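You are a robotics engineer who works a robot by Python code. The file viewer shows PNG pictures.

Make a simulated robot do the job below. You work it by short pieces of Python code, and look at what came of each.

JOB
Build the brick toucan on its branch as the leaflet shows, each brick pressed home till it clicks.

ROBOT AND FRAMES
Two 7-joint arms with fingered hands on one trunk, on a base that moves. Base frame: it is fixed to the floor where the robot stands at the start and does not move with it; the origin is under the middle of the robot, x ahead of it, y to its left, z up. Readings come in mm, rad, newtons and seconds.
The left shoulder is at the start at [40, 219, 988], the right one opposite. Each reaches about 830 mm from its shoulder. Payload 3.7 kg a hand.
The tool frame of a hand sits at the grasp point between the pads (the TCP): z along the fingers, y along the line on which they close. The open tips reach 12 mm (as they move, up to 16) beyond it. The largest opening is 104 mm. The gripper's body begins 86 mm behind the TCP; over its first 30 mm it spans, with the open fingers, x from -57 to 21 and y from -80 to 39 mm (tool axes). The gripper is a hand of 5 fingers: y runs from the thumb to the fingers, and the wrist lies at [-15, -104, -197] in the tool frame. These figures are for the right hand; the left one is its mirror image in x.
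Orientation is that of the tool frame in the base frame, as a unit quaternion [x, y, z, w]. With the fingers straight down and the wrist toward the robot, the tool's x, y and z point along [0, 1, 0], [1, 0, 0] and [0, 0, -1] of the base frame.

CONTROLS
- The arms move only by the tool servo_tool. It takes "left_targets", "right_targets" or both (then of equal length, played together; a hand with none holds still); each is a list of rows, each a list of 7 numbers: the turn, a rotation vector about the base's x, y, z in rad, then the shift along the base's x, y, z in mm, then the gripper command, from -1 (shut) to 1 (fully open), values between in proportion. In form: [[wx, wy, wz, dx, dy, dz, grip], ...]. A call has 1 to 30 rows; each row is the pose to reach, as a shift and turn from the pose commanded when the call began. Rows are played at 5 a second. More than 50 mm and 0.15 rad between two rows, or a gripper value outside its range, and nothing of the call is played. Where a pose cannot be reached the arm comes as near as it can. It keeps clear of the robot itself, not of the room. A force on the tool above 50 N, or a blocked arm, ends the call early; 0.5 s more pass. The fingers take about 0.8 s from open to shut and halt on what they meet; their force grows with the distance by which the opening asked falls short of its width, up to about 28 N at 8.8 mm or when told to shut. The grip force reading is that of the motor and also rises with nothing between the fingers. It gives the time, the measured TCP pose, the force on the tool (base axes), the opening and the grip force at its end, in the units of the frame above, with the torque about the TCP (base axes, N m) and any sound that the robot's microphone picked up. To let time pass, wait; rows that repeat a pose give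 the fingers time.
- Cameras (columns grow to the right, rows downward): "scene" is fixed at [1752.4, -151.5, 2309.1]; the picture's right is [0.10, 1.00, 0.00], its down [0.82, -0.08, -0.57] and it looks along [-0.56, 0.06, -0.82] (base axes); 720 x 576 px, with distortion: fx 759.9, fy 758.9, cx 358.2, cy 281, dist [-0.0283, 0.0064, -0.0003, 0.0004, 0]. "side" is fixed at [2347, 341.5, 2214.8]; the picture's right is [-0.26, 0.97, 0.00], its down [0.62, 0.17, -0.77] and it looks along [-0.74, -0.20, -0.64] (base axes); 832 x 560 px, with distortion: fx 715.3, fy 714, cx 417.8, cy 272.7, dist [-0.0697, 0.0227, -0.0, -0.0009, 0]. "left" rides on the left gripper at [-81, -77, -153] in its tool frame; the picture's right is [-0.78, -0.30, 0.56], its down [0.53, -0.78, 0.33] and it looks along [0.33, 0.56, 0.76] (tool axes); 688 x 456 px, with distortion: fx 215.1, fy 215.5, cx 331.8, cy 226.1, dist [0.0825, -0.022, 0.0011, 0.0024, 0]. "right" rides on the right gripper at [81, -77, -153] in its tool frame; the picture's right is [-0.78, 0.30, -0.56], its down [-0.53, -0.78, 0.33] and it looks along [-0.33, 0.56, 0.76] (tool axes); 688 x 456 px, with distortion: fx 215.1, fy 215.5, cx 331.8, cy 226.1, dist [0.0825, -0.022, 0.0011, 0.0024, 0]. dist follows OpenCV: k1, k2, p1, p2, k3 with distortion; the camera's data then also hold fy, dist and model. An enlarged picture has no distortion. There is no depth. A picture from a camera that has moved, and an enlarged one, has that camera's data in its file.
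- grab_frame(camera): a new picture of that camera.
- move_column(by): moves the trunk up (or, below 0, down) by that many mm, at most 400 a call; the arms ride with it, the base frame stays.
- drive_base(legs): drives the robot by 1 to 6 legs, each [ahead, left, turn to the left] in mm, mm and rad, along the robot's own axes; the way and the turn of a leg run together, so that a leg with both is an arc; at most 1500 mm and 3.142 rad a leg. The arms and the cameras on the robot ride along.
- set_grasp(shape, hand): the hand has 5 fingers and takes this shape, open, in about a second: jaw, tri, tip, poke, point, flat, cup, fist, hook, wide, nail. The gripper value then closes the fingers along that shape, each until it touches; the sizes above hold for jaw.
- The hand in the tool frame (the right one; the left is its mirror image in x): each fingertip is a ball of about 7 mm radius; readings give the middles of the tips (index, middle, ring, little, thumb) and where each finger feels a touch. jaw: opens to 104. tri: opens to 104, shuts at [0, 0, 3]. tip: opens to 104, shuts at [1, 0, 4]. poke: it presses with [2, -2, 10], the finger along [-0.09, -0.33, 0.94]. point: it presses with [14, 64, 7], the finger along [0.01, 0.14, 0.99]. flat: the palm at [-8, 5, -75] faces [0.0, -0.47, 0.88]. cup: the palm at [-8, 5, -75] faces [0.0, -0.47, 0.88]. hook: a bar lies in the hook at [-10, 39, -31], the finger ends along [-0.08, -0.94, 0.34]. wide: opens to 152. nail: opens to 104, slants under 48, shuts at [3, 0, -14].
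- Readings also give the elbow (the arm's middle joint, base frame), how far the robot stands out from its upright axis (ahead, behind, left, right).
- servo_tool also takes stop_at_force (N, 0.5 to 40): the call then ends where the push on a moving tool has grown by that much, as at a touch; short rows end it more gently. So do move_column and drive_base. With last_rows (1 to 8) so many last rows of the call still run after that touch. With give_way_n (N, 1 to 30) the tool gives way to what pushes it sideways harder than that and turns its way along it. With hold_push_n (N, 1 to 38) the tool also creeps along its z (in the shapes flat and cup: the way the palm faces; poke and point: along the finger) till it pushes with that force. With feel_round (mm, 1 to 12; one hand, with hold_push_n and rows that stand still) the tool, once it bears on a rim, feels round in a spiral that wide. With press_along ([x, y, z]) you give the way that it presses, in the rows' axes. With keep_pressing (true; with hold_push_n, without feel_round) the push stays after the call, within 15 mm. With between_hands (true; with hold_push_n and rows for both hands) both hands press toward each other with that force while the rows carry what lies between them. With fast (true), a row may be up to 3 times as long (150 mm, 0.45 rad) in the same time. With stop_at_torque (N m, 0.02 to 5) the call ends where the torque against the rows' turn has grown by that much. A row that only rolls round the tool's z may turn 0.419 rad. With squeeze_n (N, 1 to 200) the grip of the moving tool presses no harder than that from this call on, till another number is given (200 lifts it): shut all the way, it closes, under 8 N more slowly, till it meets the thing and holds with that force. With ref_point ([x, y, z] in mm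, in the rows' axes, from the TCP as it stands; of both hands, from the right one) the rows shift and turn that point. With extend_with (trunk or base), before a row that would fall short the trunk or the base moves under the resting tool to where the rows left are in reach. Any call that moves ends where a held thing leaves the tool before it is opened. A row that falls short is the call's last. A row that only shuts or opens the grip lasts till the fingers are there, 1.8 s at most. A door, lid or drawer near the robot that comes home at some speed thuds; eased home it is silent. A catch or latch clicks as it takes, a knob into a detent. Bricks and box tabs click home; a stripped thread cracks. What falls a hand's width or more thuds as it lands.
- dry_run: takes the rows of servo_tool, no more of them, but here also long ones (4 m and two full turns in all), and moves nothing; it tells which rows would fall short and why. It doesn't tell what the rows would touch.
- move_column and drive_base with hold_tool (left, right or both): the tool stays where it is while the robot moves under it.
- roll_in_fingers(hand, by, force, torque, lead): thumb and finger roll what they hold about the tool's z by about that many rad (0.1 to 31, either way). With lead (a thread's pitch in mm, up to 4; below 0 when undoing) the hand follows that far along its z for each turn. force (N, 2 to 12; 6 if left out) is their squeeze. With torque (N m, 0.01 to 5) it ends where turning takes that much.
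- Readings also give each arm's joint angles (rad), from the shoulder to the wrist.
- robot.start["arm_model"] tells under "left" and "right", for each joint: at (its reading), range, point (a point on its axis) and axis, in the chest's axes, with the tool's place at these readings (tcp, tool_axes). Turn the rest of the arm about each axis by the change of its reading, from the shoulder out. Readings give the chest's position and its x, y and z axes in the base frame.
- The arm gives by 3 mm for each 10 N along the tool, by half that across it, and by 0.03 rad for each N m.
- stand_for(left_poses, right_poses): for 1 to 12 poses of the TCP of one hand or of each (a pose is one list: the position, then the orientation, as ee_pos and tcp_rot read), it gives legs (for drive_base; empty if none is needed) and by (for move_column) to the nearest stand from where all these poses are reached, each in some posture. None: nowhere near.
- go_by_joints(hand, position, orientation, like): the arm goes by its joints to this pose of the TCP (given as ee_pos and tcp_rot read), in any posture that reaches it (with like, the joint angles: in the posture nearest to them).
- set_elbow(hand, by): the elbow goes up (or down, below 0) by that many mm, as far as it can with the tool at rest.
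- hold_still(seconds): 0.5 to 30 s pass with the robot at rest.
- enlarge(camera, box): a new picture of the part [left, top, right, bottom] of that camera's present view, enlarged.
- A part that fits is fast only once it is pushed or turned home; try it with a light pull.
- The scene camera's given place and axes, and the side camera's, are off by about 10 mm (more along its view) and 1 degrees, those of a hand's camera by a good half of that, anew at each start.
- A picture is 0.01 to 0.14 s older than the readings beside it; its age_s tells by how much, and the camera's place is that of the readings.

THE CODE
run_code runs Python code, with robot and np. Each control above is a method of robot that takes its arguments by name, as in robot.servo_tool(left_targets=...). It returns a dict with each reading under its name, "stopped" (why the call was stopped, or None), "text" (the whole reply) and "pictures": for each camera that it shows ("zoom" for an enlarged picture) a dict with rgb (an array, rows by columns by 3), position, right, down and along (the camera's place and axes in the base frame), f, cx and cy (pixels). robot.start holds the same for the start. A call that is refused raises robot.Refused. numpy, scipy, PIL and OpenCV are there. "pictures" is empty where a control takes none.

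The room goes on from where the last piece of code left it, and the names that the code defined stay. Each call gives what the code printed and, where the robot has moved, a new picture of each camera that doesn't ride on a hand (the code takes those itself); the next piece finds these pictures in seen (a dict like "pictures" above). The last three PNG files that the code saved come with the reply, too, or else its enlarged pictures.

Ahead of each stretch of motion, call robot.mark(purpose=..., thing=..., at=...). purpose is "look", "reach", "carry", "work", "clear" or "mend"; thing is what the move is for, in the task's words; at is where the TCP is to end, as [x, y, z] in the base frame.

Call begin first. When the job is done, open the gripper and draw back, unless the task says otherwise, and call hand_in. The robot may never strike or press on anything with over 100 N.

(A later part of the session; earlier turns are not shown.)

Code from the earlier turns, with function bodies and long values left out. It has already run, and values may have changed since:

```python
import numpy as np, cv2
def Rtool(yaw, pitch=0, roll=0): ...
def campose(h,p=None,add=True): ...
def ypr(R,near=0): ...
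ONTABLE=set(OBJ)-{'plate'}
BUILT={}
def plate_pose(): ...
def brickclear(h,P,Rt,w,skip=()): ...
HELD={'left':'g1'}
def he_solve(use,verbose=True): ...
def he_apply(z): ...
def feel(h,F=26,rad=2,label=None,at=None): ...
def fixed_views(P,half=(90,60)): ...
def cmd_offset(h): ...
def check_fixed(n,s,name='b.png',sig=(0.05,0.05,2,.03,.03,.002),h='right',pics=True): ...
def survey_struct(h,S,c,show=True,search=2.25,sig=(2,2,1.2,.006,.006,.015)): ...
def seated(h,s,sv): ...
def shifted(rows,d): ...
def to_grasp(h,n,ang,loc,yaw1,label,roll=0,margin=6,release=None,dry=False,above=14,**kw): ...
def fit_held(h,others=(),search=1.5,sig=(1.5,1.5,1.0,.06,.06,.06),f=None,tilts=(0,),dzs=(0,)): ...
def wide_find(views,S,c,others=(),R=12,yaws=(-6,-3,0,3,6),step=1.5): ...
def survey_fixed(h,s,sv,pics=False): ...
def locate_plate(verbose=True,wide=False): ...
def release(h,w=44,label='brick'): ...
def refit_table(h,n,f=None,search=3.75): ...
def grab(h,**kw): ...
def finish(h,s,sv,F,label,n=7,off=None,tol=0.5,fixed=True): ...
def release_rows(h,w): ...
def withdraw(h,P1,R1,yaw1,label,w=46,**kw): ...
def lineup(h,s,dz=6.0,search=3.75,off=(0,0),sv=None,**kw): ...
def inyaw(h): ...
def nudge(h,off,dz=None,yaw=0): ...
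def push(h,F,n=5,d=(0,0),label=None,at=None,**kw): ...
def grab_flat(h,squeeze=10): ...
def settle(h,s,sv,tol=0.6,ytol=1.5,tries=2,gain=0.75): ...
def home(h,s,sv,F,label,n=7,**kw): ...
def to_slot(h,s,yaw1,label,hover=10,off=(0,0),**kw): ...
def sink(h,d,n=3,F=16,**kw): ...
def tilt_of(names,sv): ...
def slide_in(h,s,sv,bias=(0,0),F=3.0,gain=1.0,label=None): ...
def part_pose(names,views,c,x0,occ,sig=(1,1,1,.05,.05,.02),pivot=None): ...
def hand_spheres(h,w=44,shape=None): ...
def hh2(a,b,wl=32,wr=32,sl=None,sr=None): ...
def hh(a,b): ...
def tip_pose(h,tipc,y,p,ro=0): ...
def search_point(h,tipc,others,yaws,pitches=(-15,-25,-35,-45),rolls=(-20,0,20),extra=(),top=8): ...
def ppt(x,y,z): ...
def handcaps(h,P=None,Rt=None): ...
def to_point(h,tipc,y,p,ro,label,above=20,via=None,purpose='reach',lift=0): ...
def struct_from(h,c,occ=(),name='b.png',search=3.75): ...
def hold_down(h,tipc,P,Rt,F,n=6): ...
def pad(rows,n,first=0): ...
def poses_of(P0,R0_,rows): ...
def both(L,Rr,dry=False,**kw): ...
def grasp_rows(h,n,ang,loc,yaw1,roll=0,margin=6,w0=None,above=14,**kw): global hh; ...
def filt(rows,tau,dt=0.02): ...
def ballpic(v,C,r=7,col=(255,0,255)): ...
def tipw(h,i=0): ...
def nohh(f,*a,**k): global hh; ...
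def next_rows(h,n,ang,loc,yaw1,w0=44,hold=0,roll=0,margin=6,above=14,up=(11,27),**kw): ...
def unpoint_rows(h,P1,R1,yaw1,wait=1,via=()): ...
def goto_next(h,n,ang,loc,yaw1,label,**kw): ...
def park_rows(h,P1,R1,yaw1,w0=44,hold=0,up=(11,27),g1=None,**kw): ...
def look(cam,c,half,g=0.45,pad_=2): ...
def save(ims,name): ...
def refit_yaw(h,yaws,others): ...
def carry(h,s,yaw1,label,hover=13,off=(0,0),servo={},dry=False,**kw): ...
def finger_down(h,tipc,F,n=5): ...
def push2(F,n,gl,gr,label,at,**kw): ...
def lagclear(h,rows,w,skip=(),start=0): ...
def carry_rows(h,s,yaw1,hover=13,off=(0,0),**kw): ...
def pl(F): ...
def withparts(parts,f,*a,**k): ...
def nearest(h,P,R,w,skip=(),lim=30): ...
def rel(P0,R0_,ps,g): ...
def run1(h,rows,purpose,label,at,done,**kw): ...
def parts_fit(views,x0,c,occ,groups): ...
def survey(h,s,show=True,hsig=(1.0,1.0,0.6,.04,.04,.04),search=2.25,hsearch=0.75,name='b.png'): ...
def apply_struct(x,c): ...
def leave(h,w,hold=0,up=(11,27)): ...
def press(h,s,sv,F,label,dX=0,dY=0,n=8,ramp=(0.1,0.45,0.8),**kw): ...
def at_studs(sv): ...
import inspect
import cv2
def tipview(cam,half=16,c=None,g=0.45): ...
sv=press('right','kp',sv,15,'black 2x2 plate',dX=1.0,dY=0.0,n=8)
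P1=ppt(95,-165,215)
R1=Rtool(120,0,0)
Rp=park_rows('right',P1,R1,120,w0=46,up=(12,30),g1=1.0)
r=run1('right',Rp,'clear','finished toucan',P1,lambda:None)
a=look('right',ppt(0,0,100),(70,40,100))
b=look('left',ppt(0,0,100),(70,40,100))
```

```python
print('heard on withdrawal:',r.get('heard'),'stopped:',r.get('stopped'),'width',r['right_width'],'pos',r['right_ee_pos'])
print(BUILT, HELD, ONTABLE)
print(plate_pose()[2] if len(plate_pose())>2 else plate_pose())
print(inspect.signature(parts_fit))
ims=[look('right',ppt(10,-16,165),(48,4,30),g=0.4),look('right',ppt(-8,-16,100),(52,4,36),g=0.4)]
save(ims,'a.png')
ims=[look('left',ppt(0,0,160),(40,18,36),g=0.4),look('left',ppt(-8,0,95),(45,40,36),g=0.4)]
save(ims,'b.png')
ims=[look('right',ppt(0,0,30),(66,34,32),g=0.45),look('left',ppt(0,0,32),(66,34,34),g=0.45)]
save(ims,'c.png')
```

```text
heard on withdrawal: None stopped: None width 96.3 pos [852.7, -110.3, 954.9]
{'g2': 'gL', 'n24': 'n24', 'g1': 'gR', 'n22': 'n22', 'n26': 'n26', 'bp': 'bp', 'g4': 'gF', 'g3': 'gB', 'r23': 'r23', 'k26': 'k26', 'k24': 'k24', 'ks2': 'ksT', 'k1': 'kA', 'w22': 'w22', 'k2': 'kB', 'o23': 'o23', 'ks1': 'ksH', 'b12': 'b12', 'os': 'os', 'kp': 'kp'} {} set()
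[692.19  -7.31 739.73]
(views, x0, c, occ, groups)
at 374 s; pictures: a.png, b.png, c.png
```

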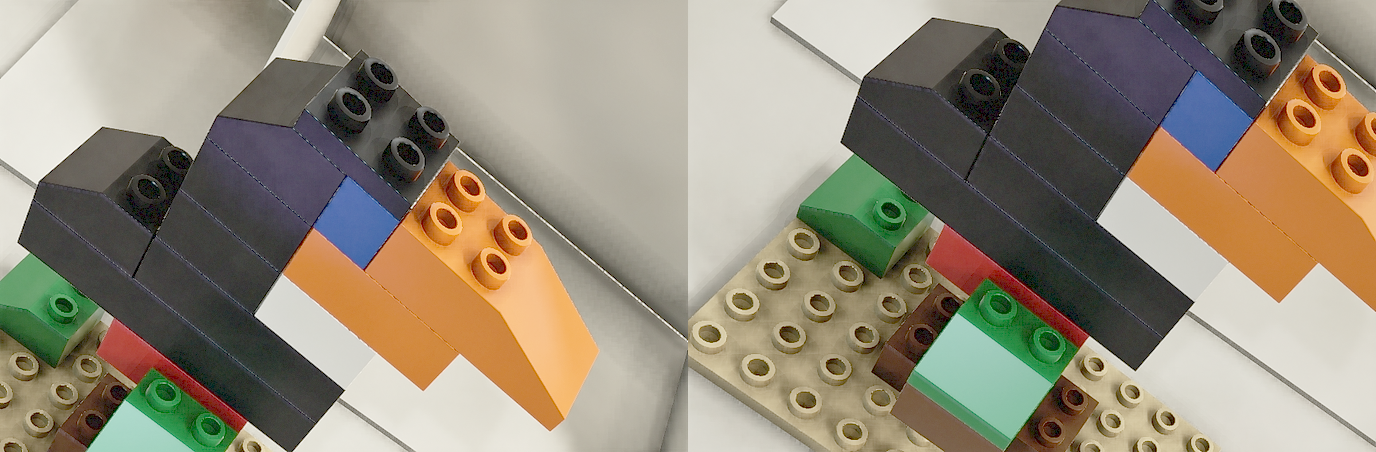

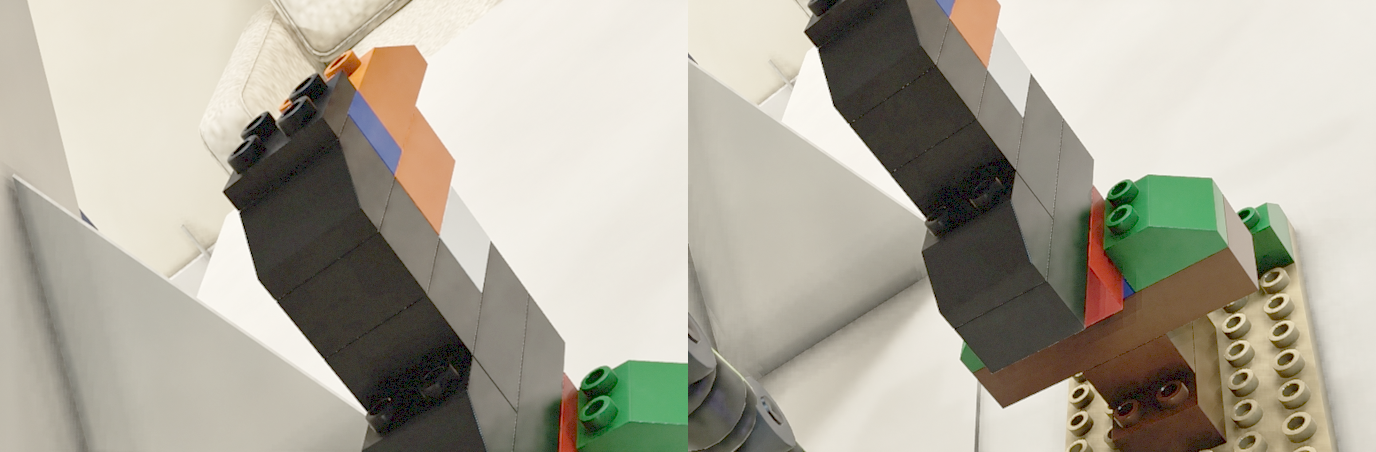

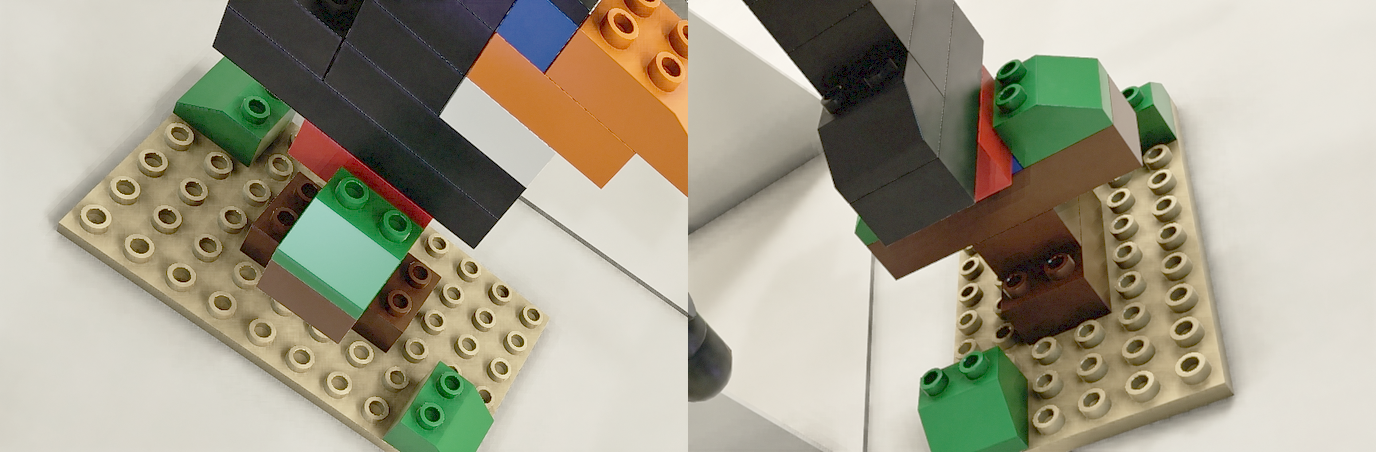

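View /workdir/runs/start0/leaflet_full.png

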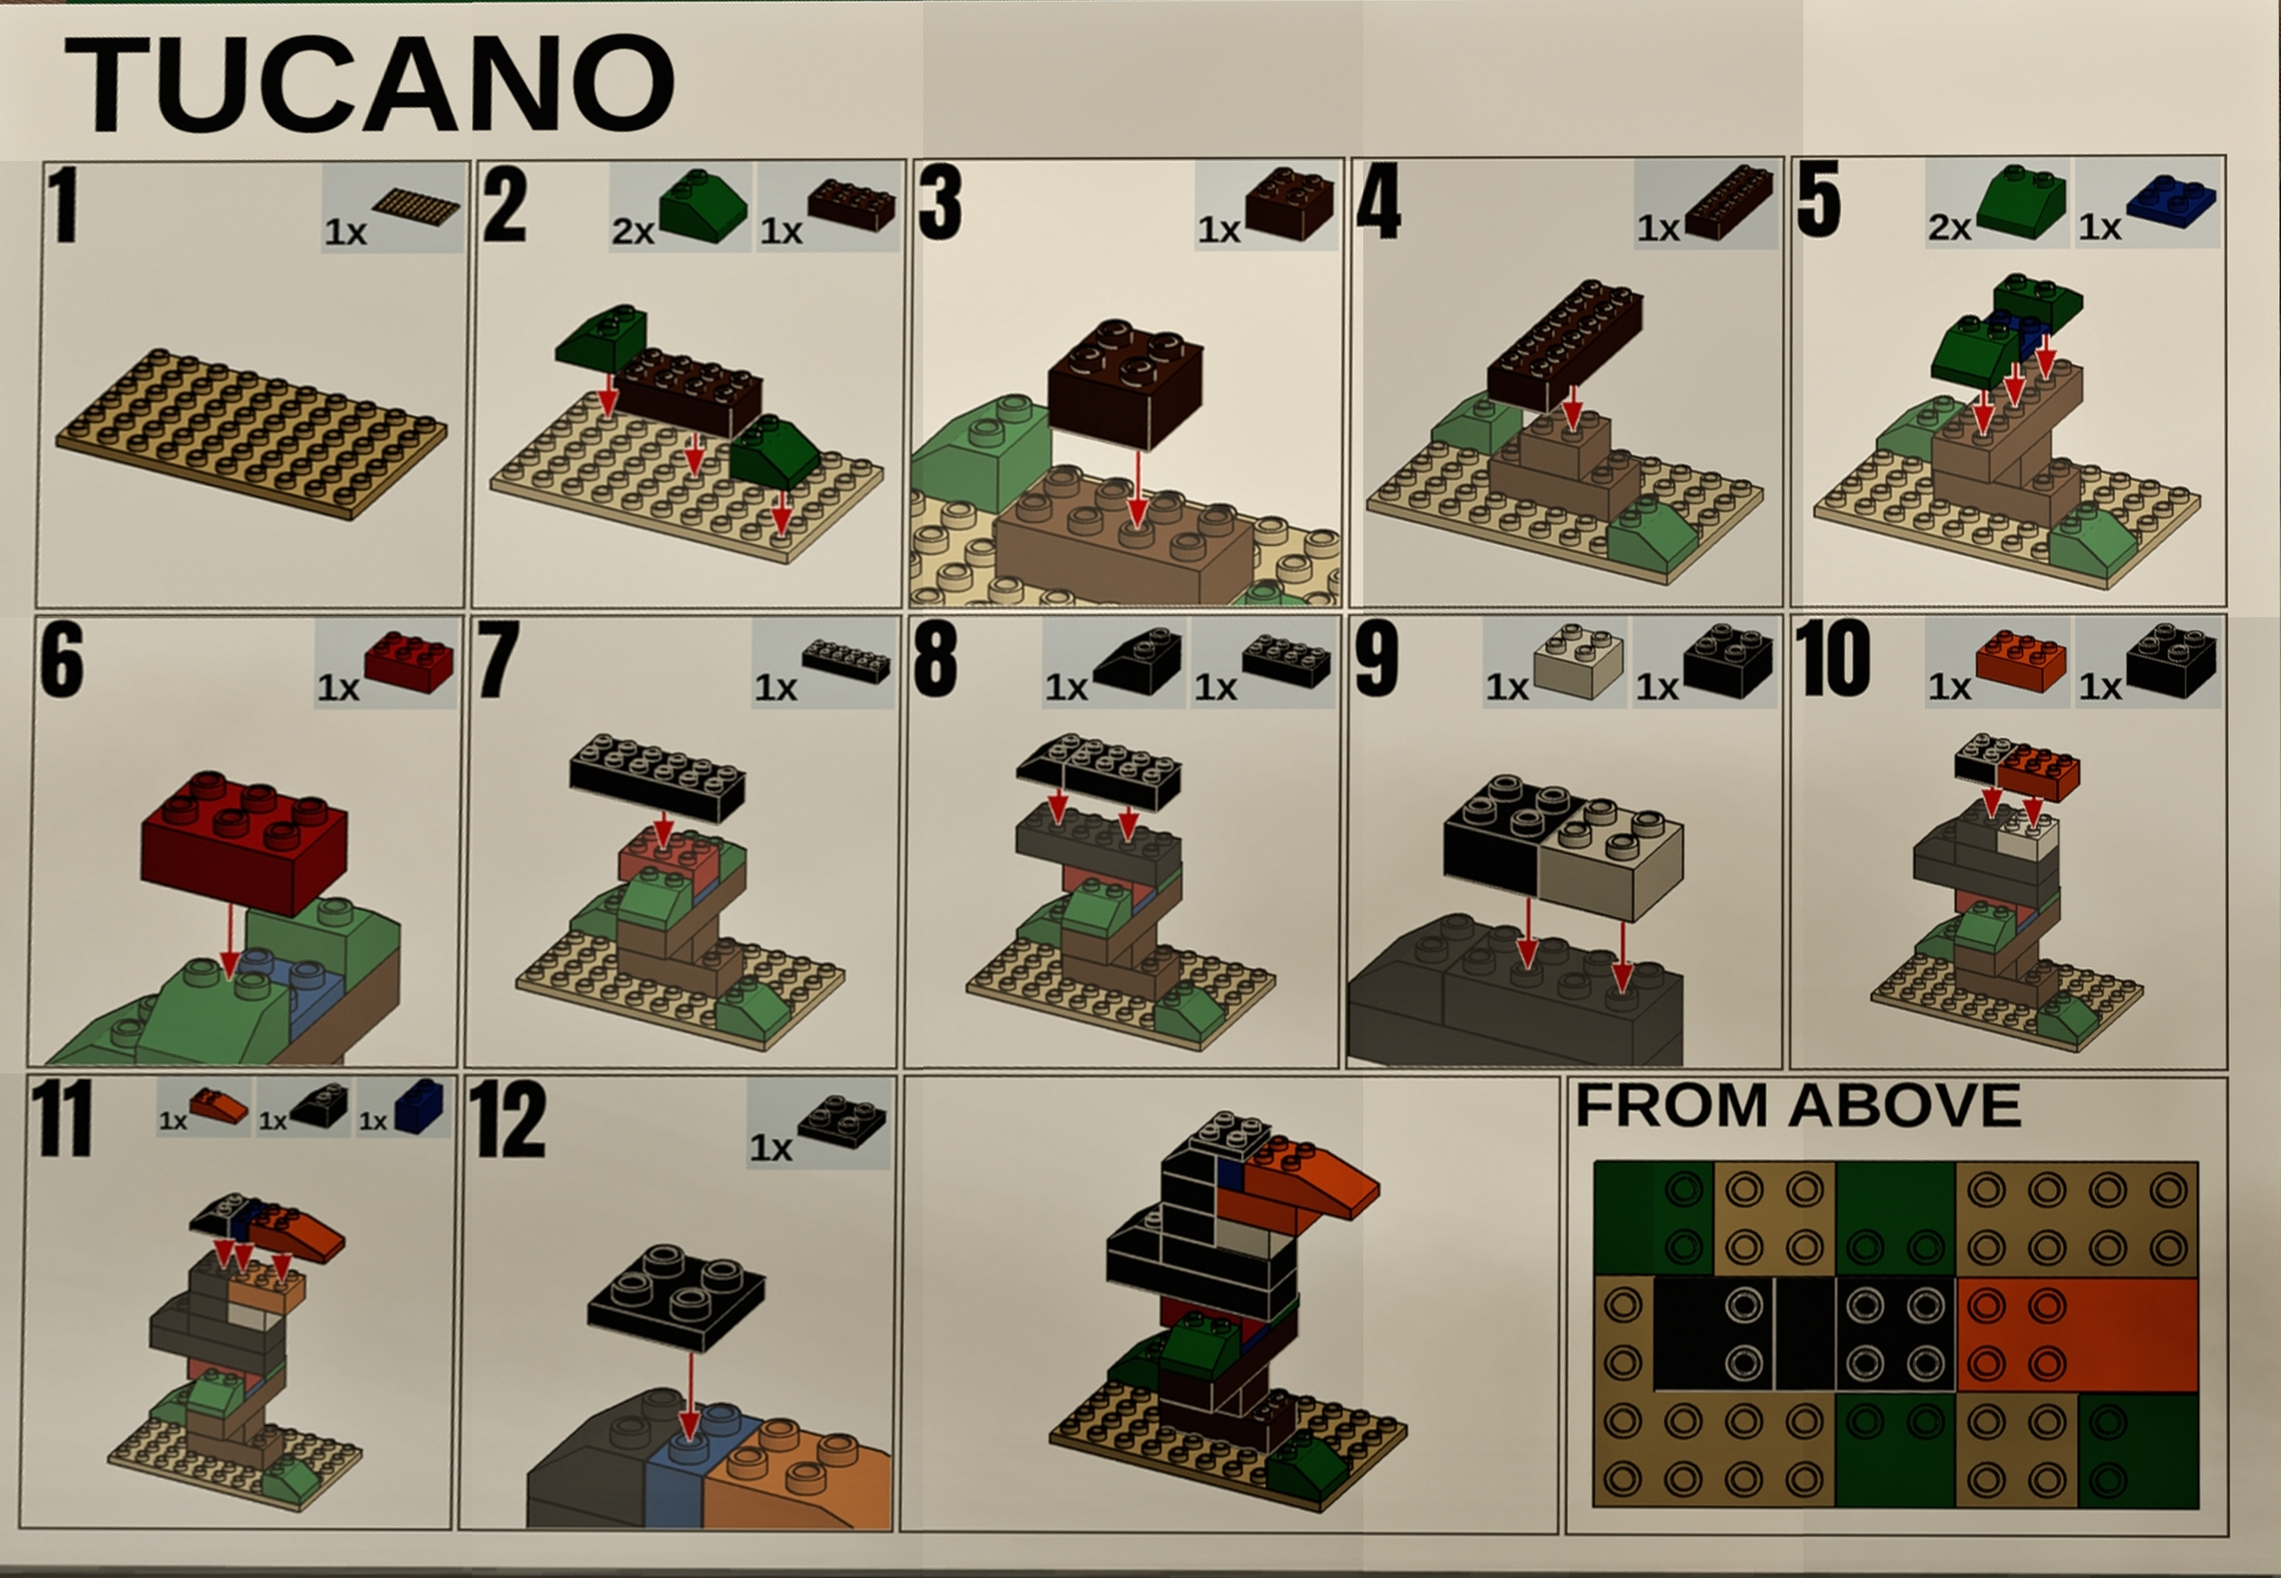

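```python
ims=[look('left',ppt(-16,-8,42),(10,22,20),g=0.33),look('left',ppt(-16,-20,70),(12,30,16),g=0.4)]
save(ims,'a.png')
ims=[look('right',ppt(0,-30,62),(22,20,16),g=0.38),look('right',ppt(10,-16,16),(30,8,14),g=0.35)]
save(ims,'b.png')
ims=[look('scene',ppt(0,0,90),(110,90,100),g=0.7),look('side',ppt(0,0,90),(110,90,100),g=0.7)]
ims=[cv2.resize(np.asarray(i),(720,int(720*i.shape[0]/i.shape[1]))) for i in ims]
h=min(i.shape[0] for i in ims); save([i[:h] for i in ims],'c.png')
```

```text
at 382 s; pictures: a.png, b.png, c.png
```

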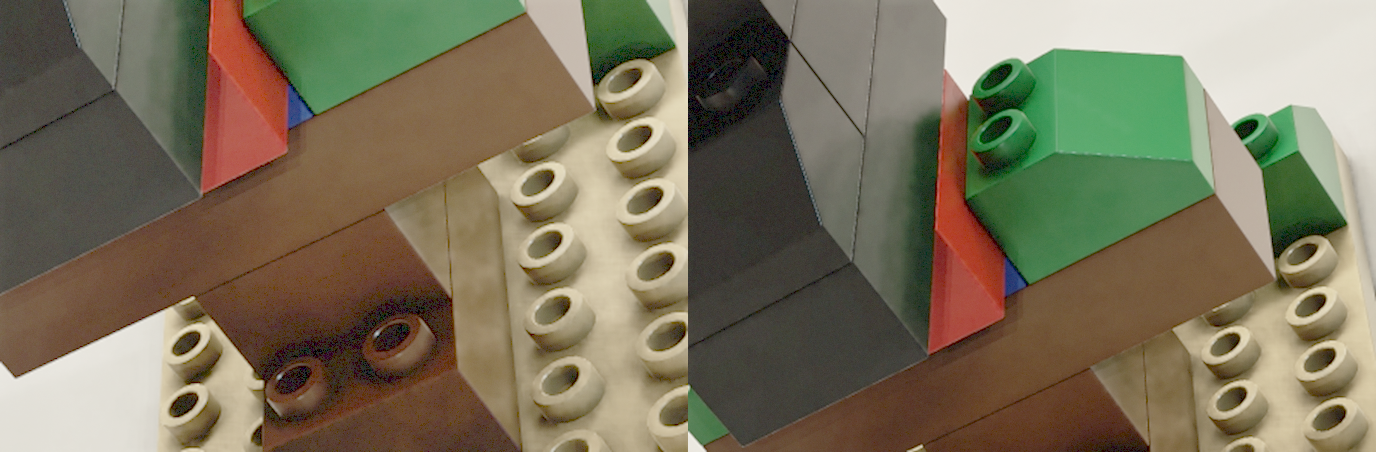

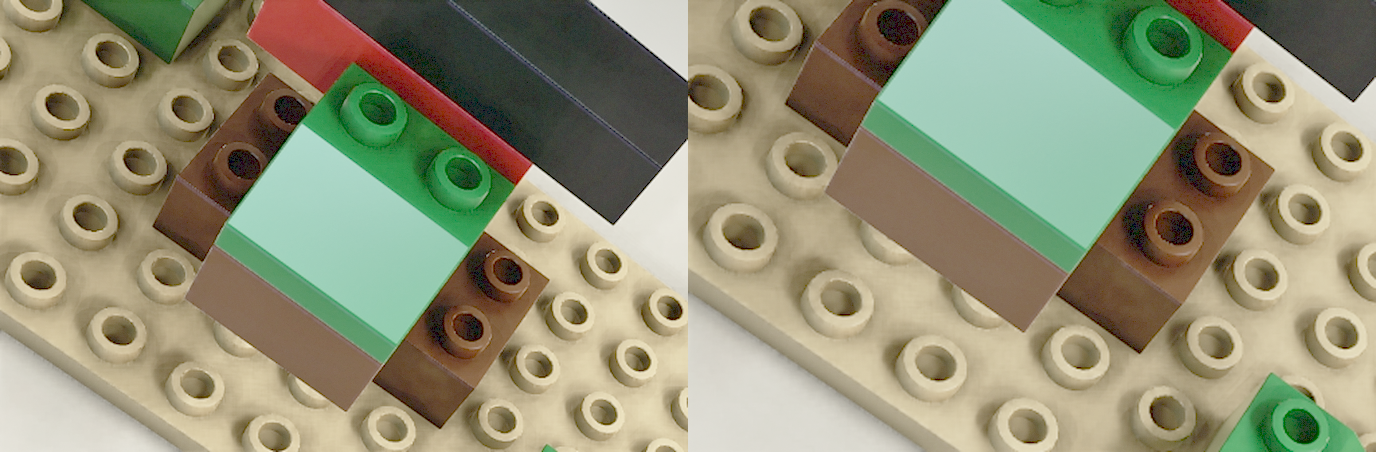

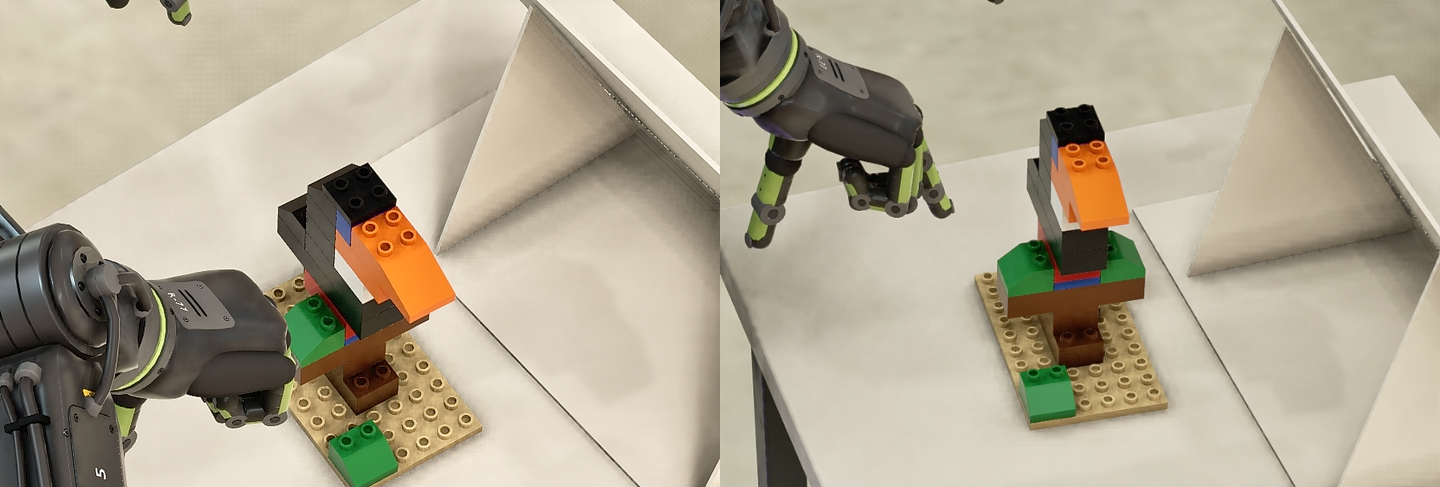

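Request:
hand_in()

```text
Handed in.
```

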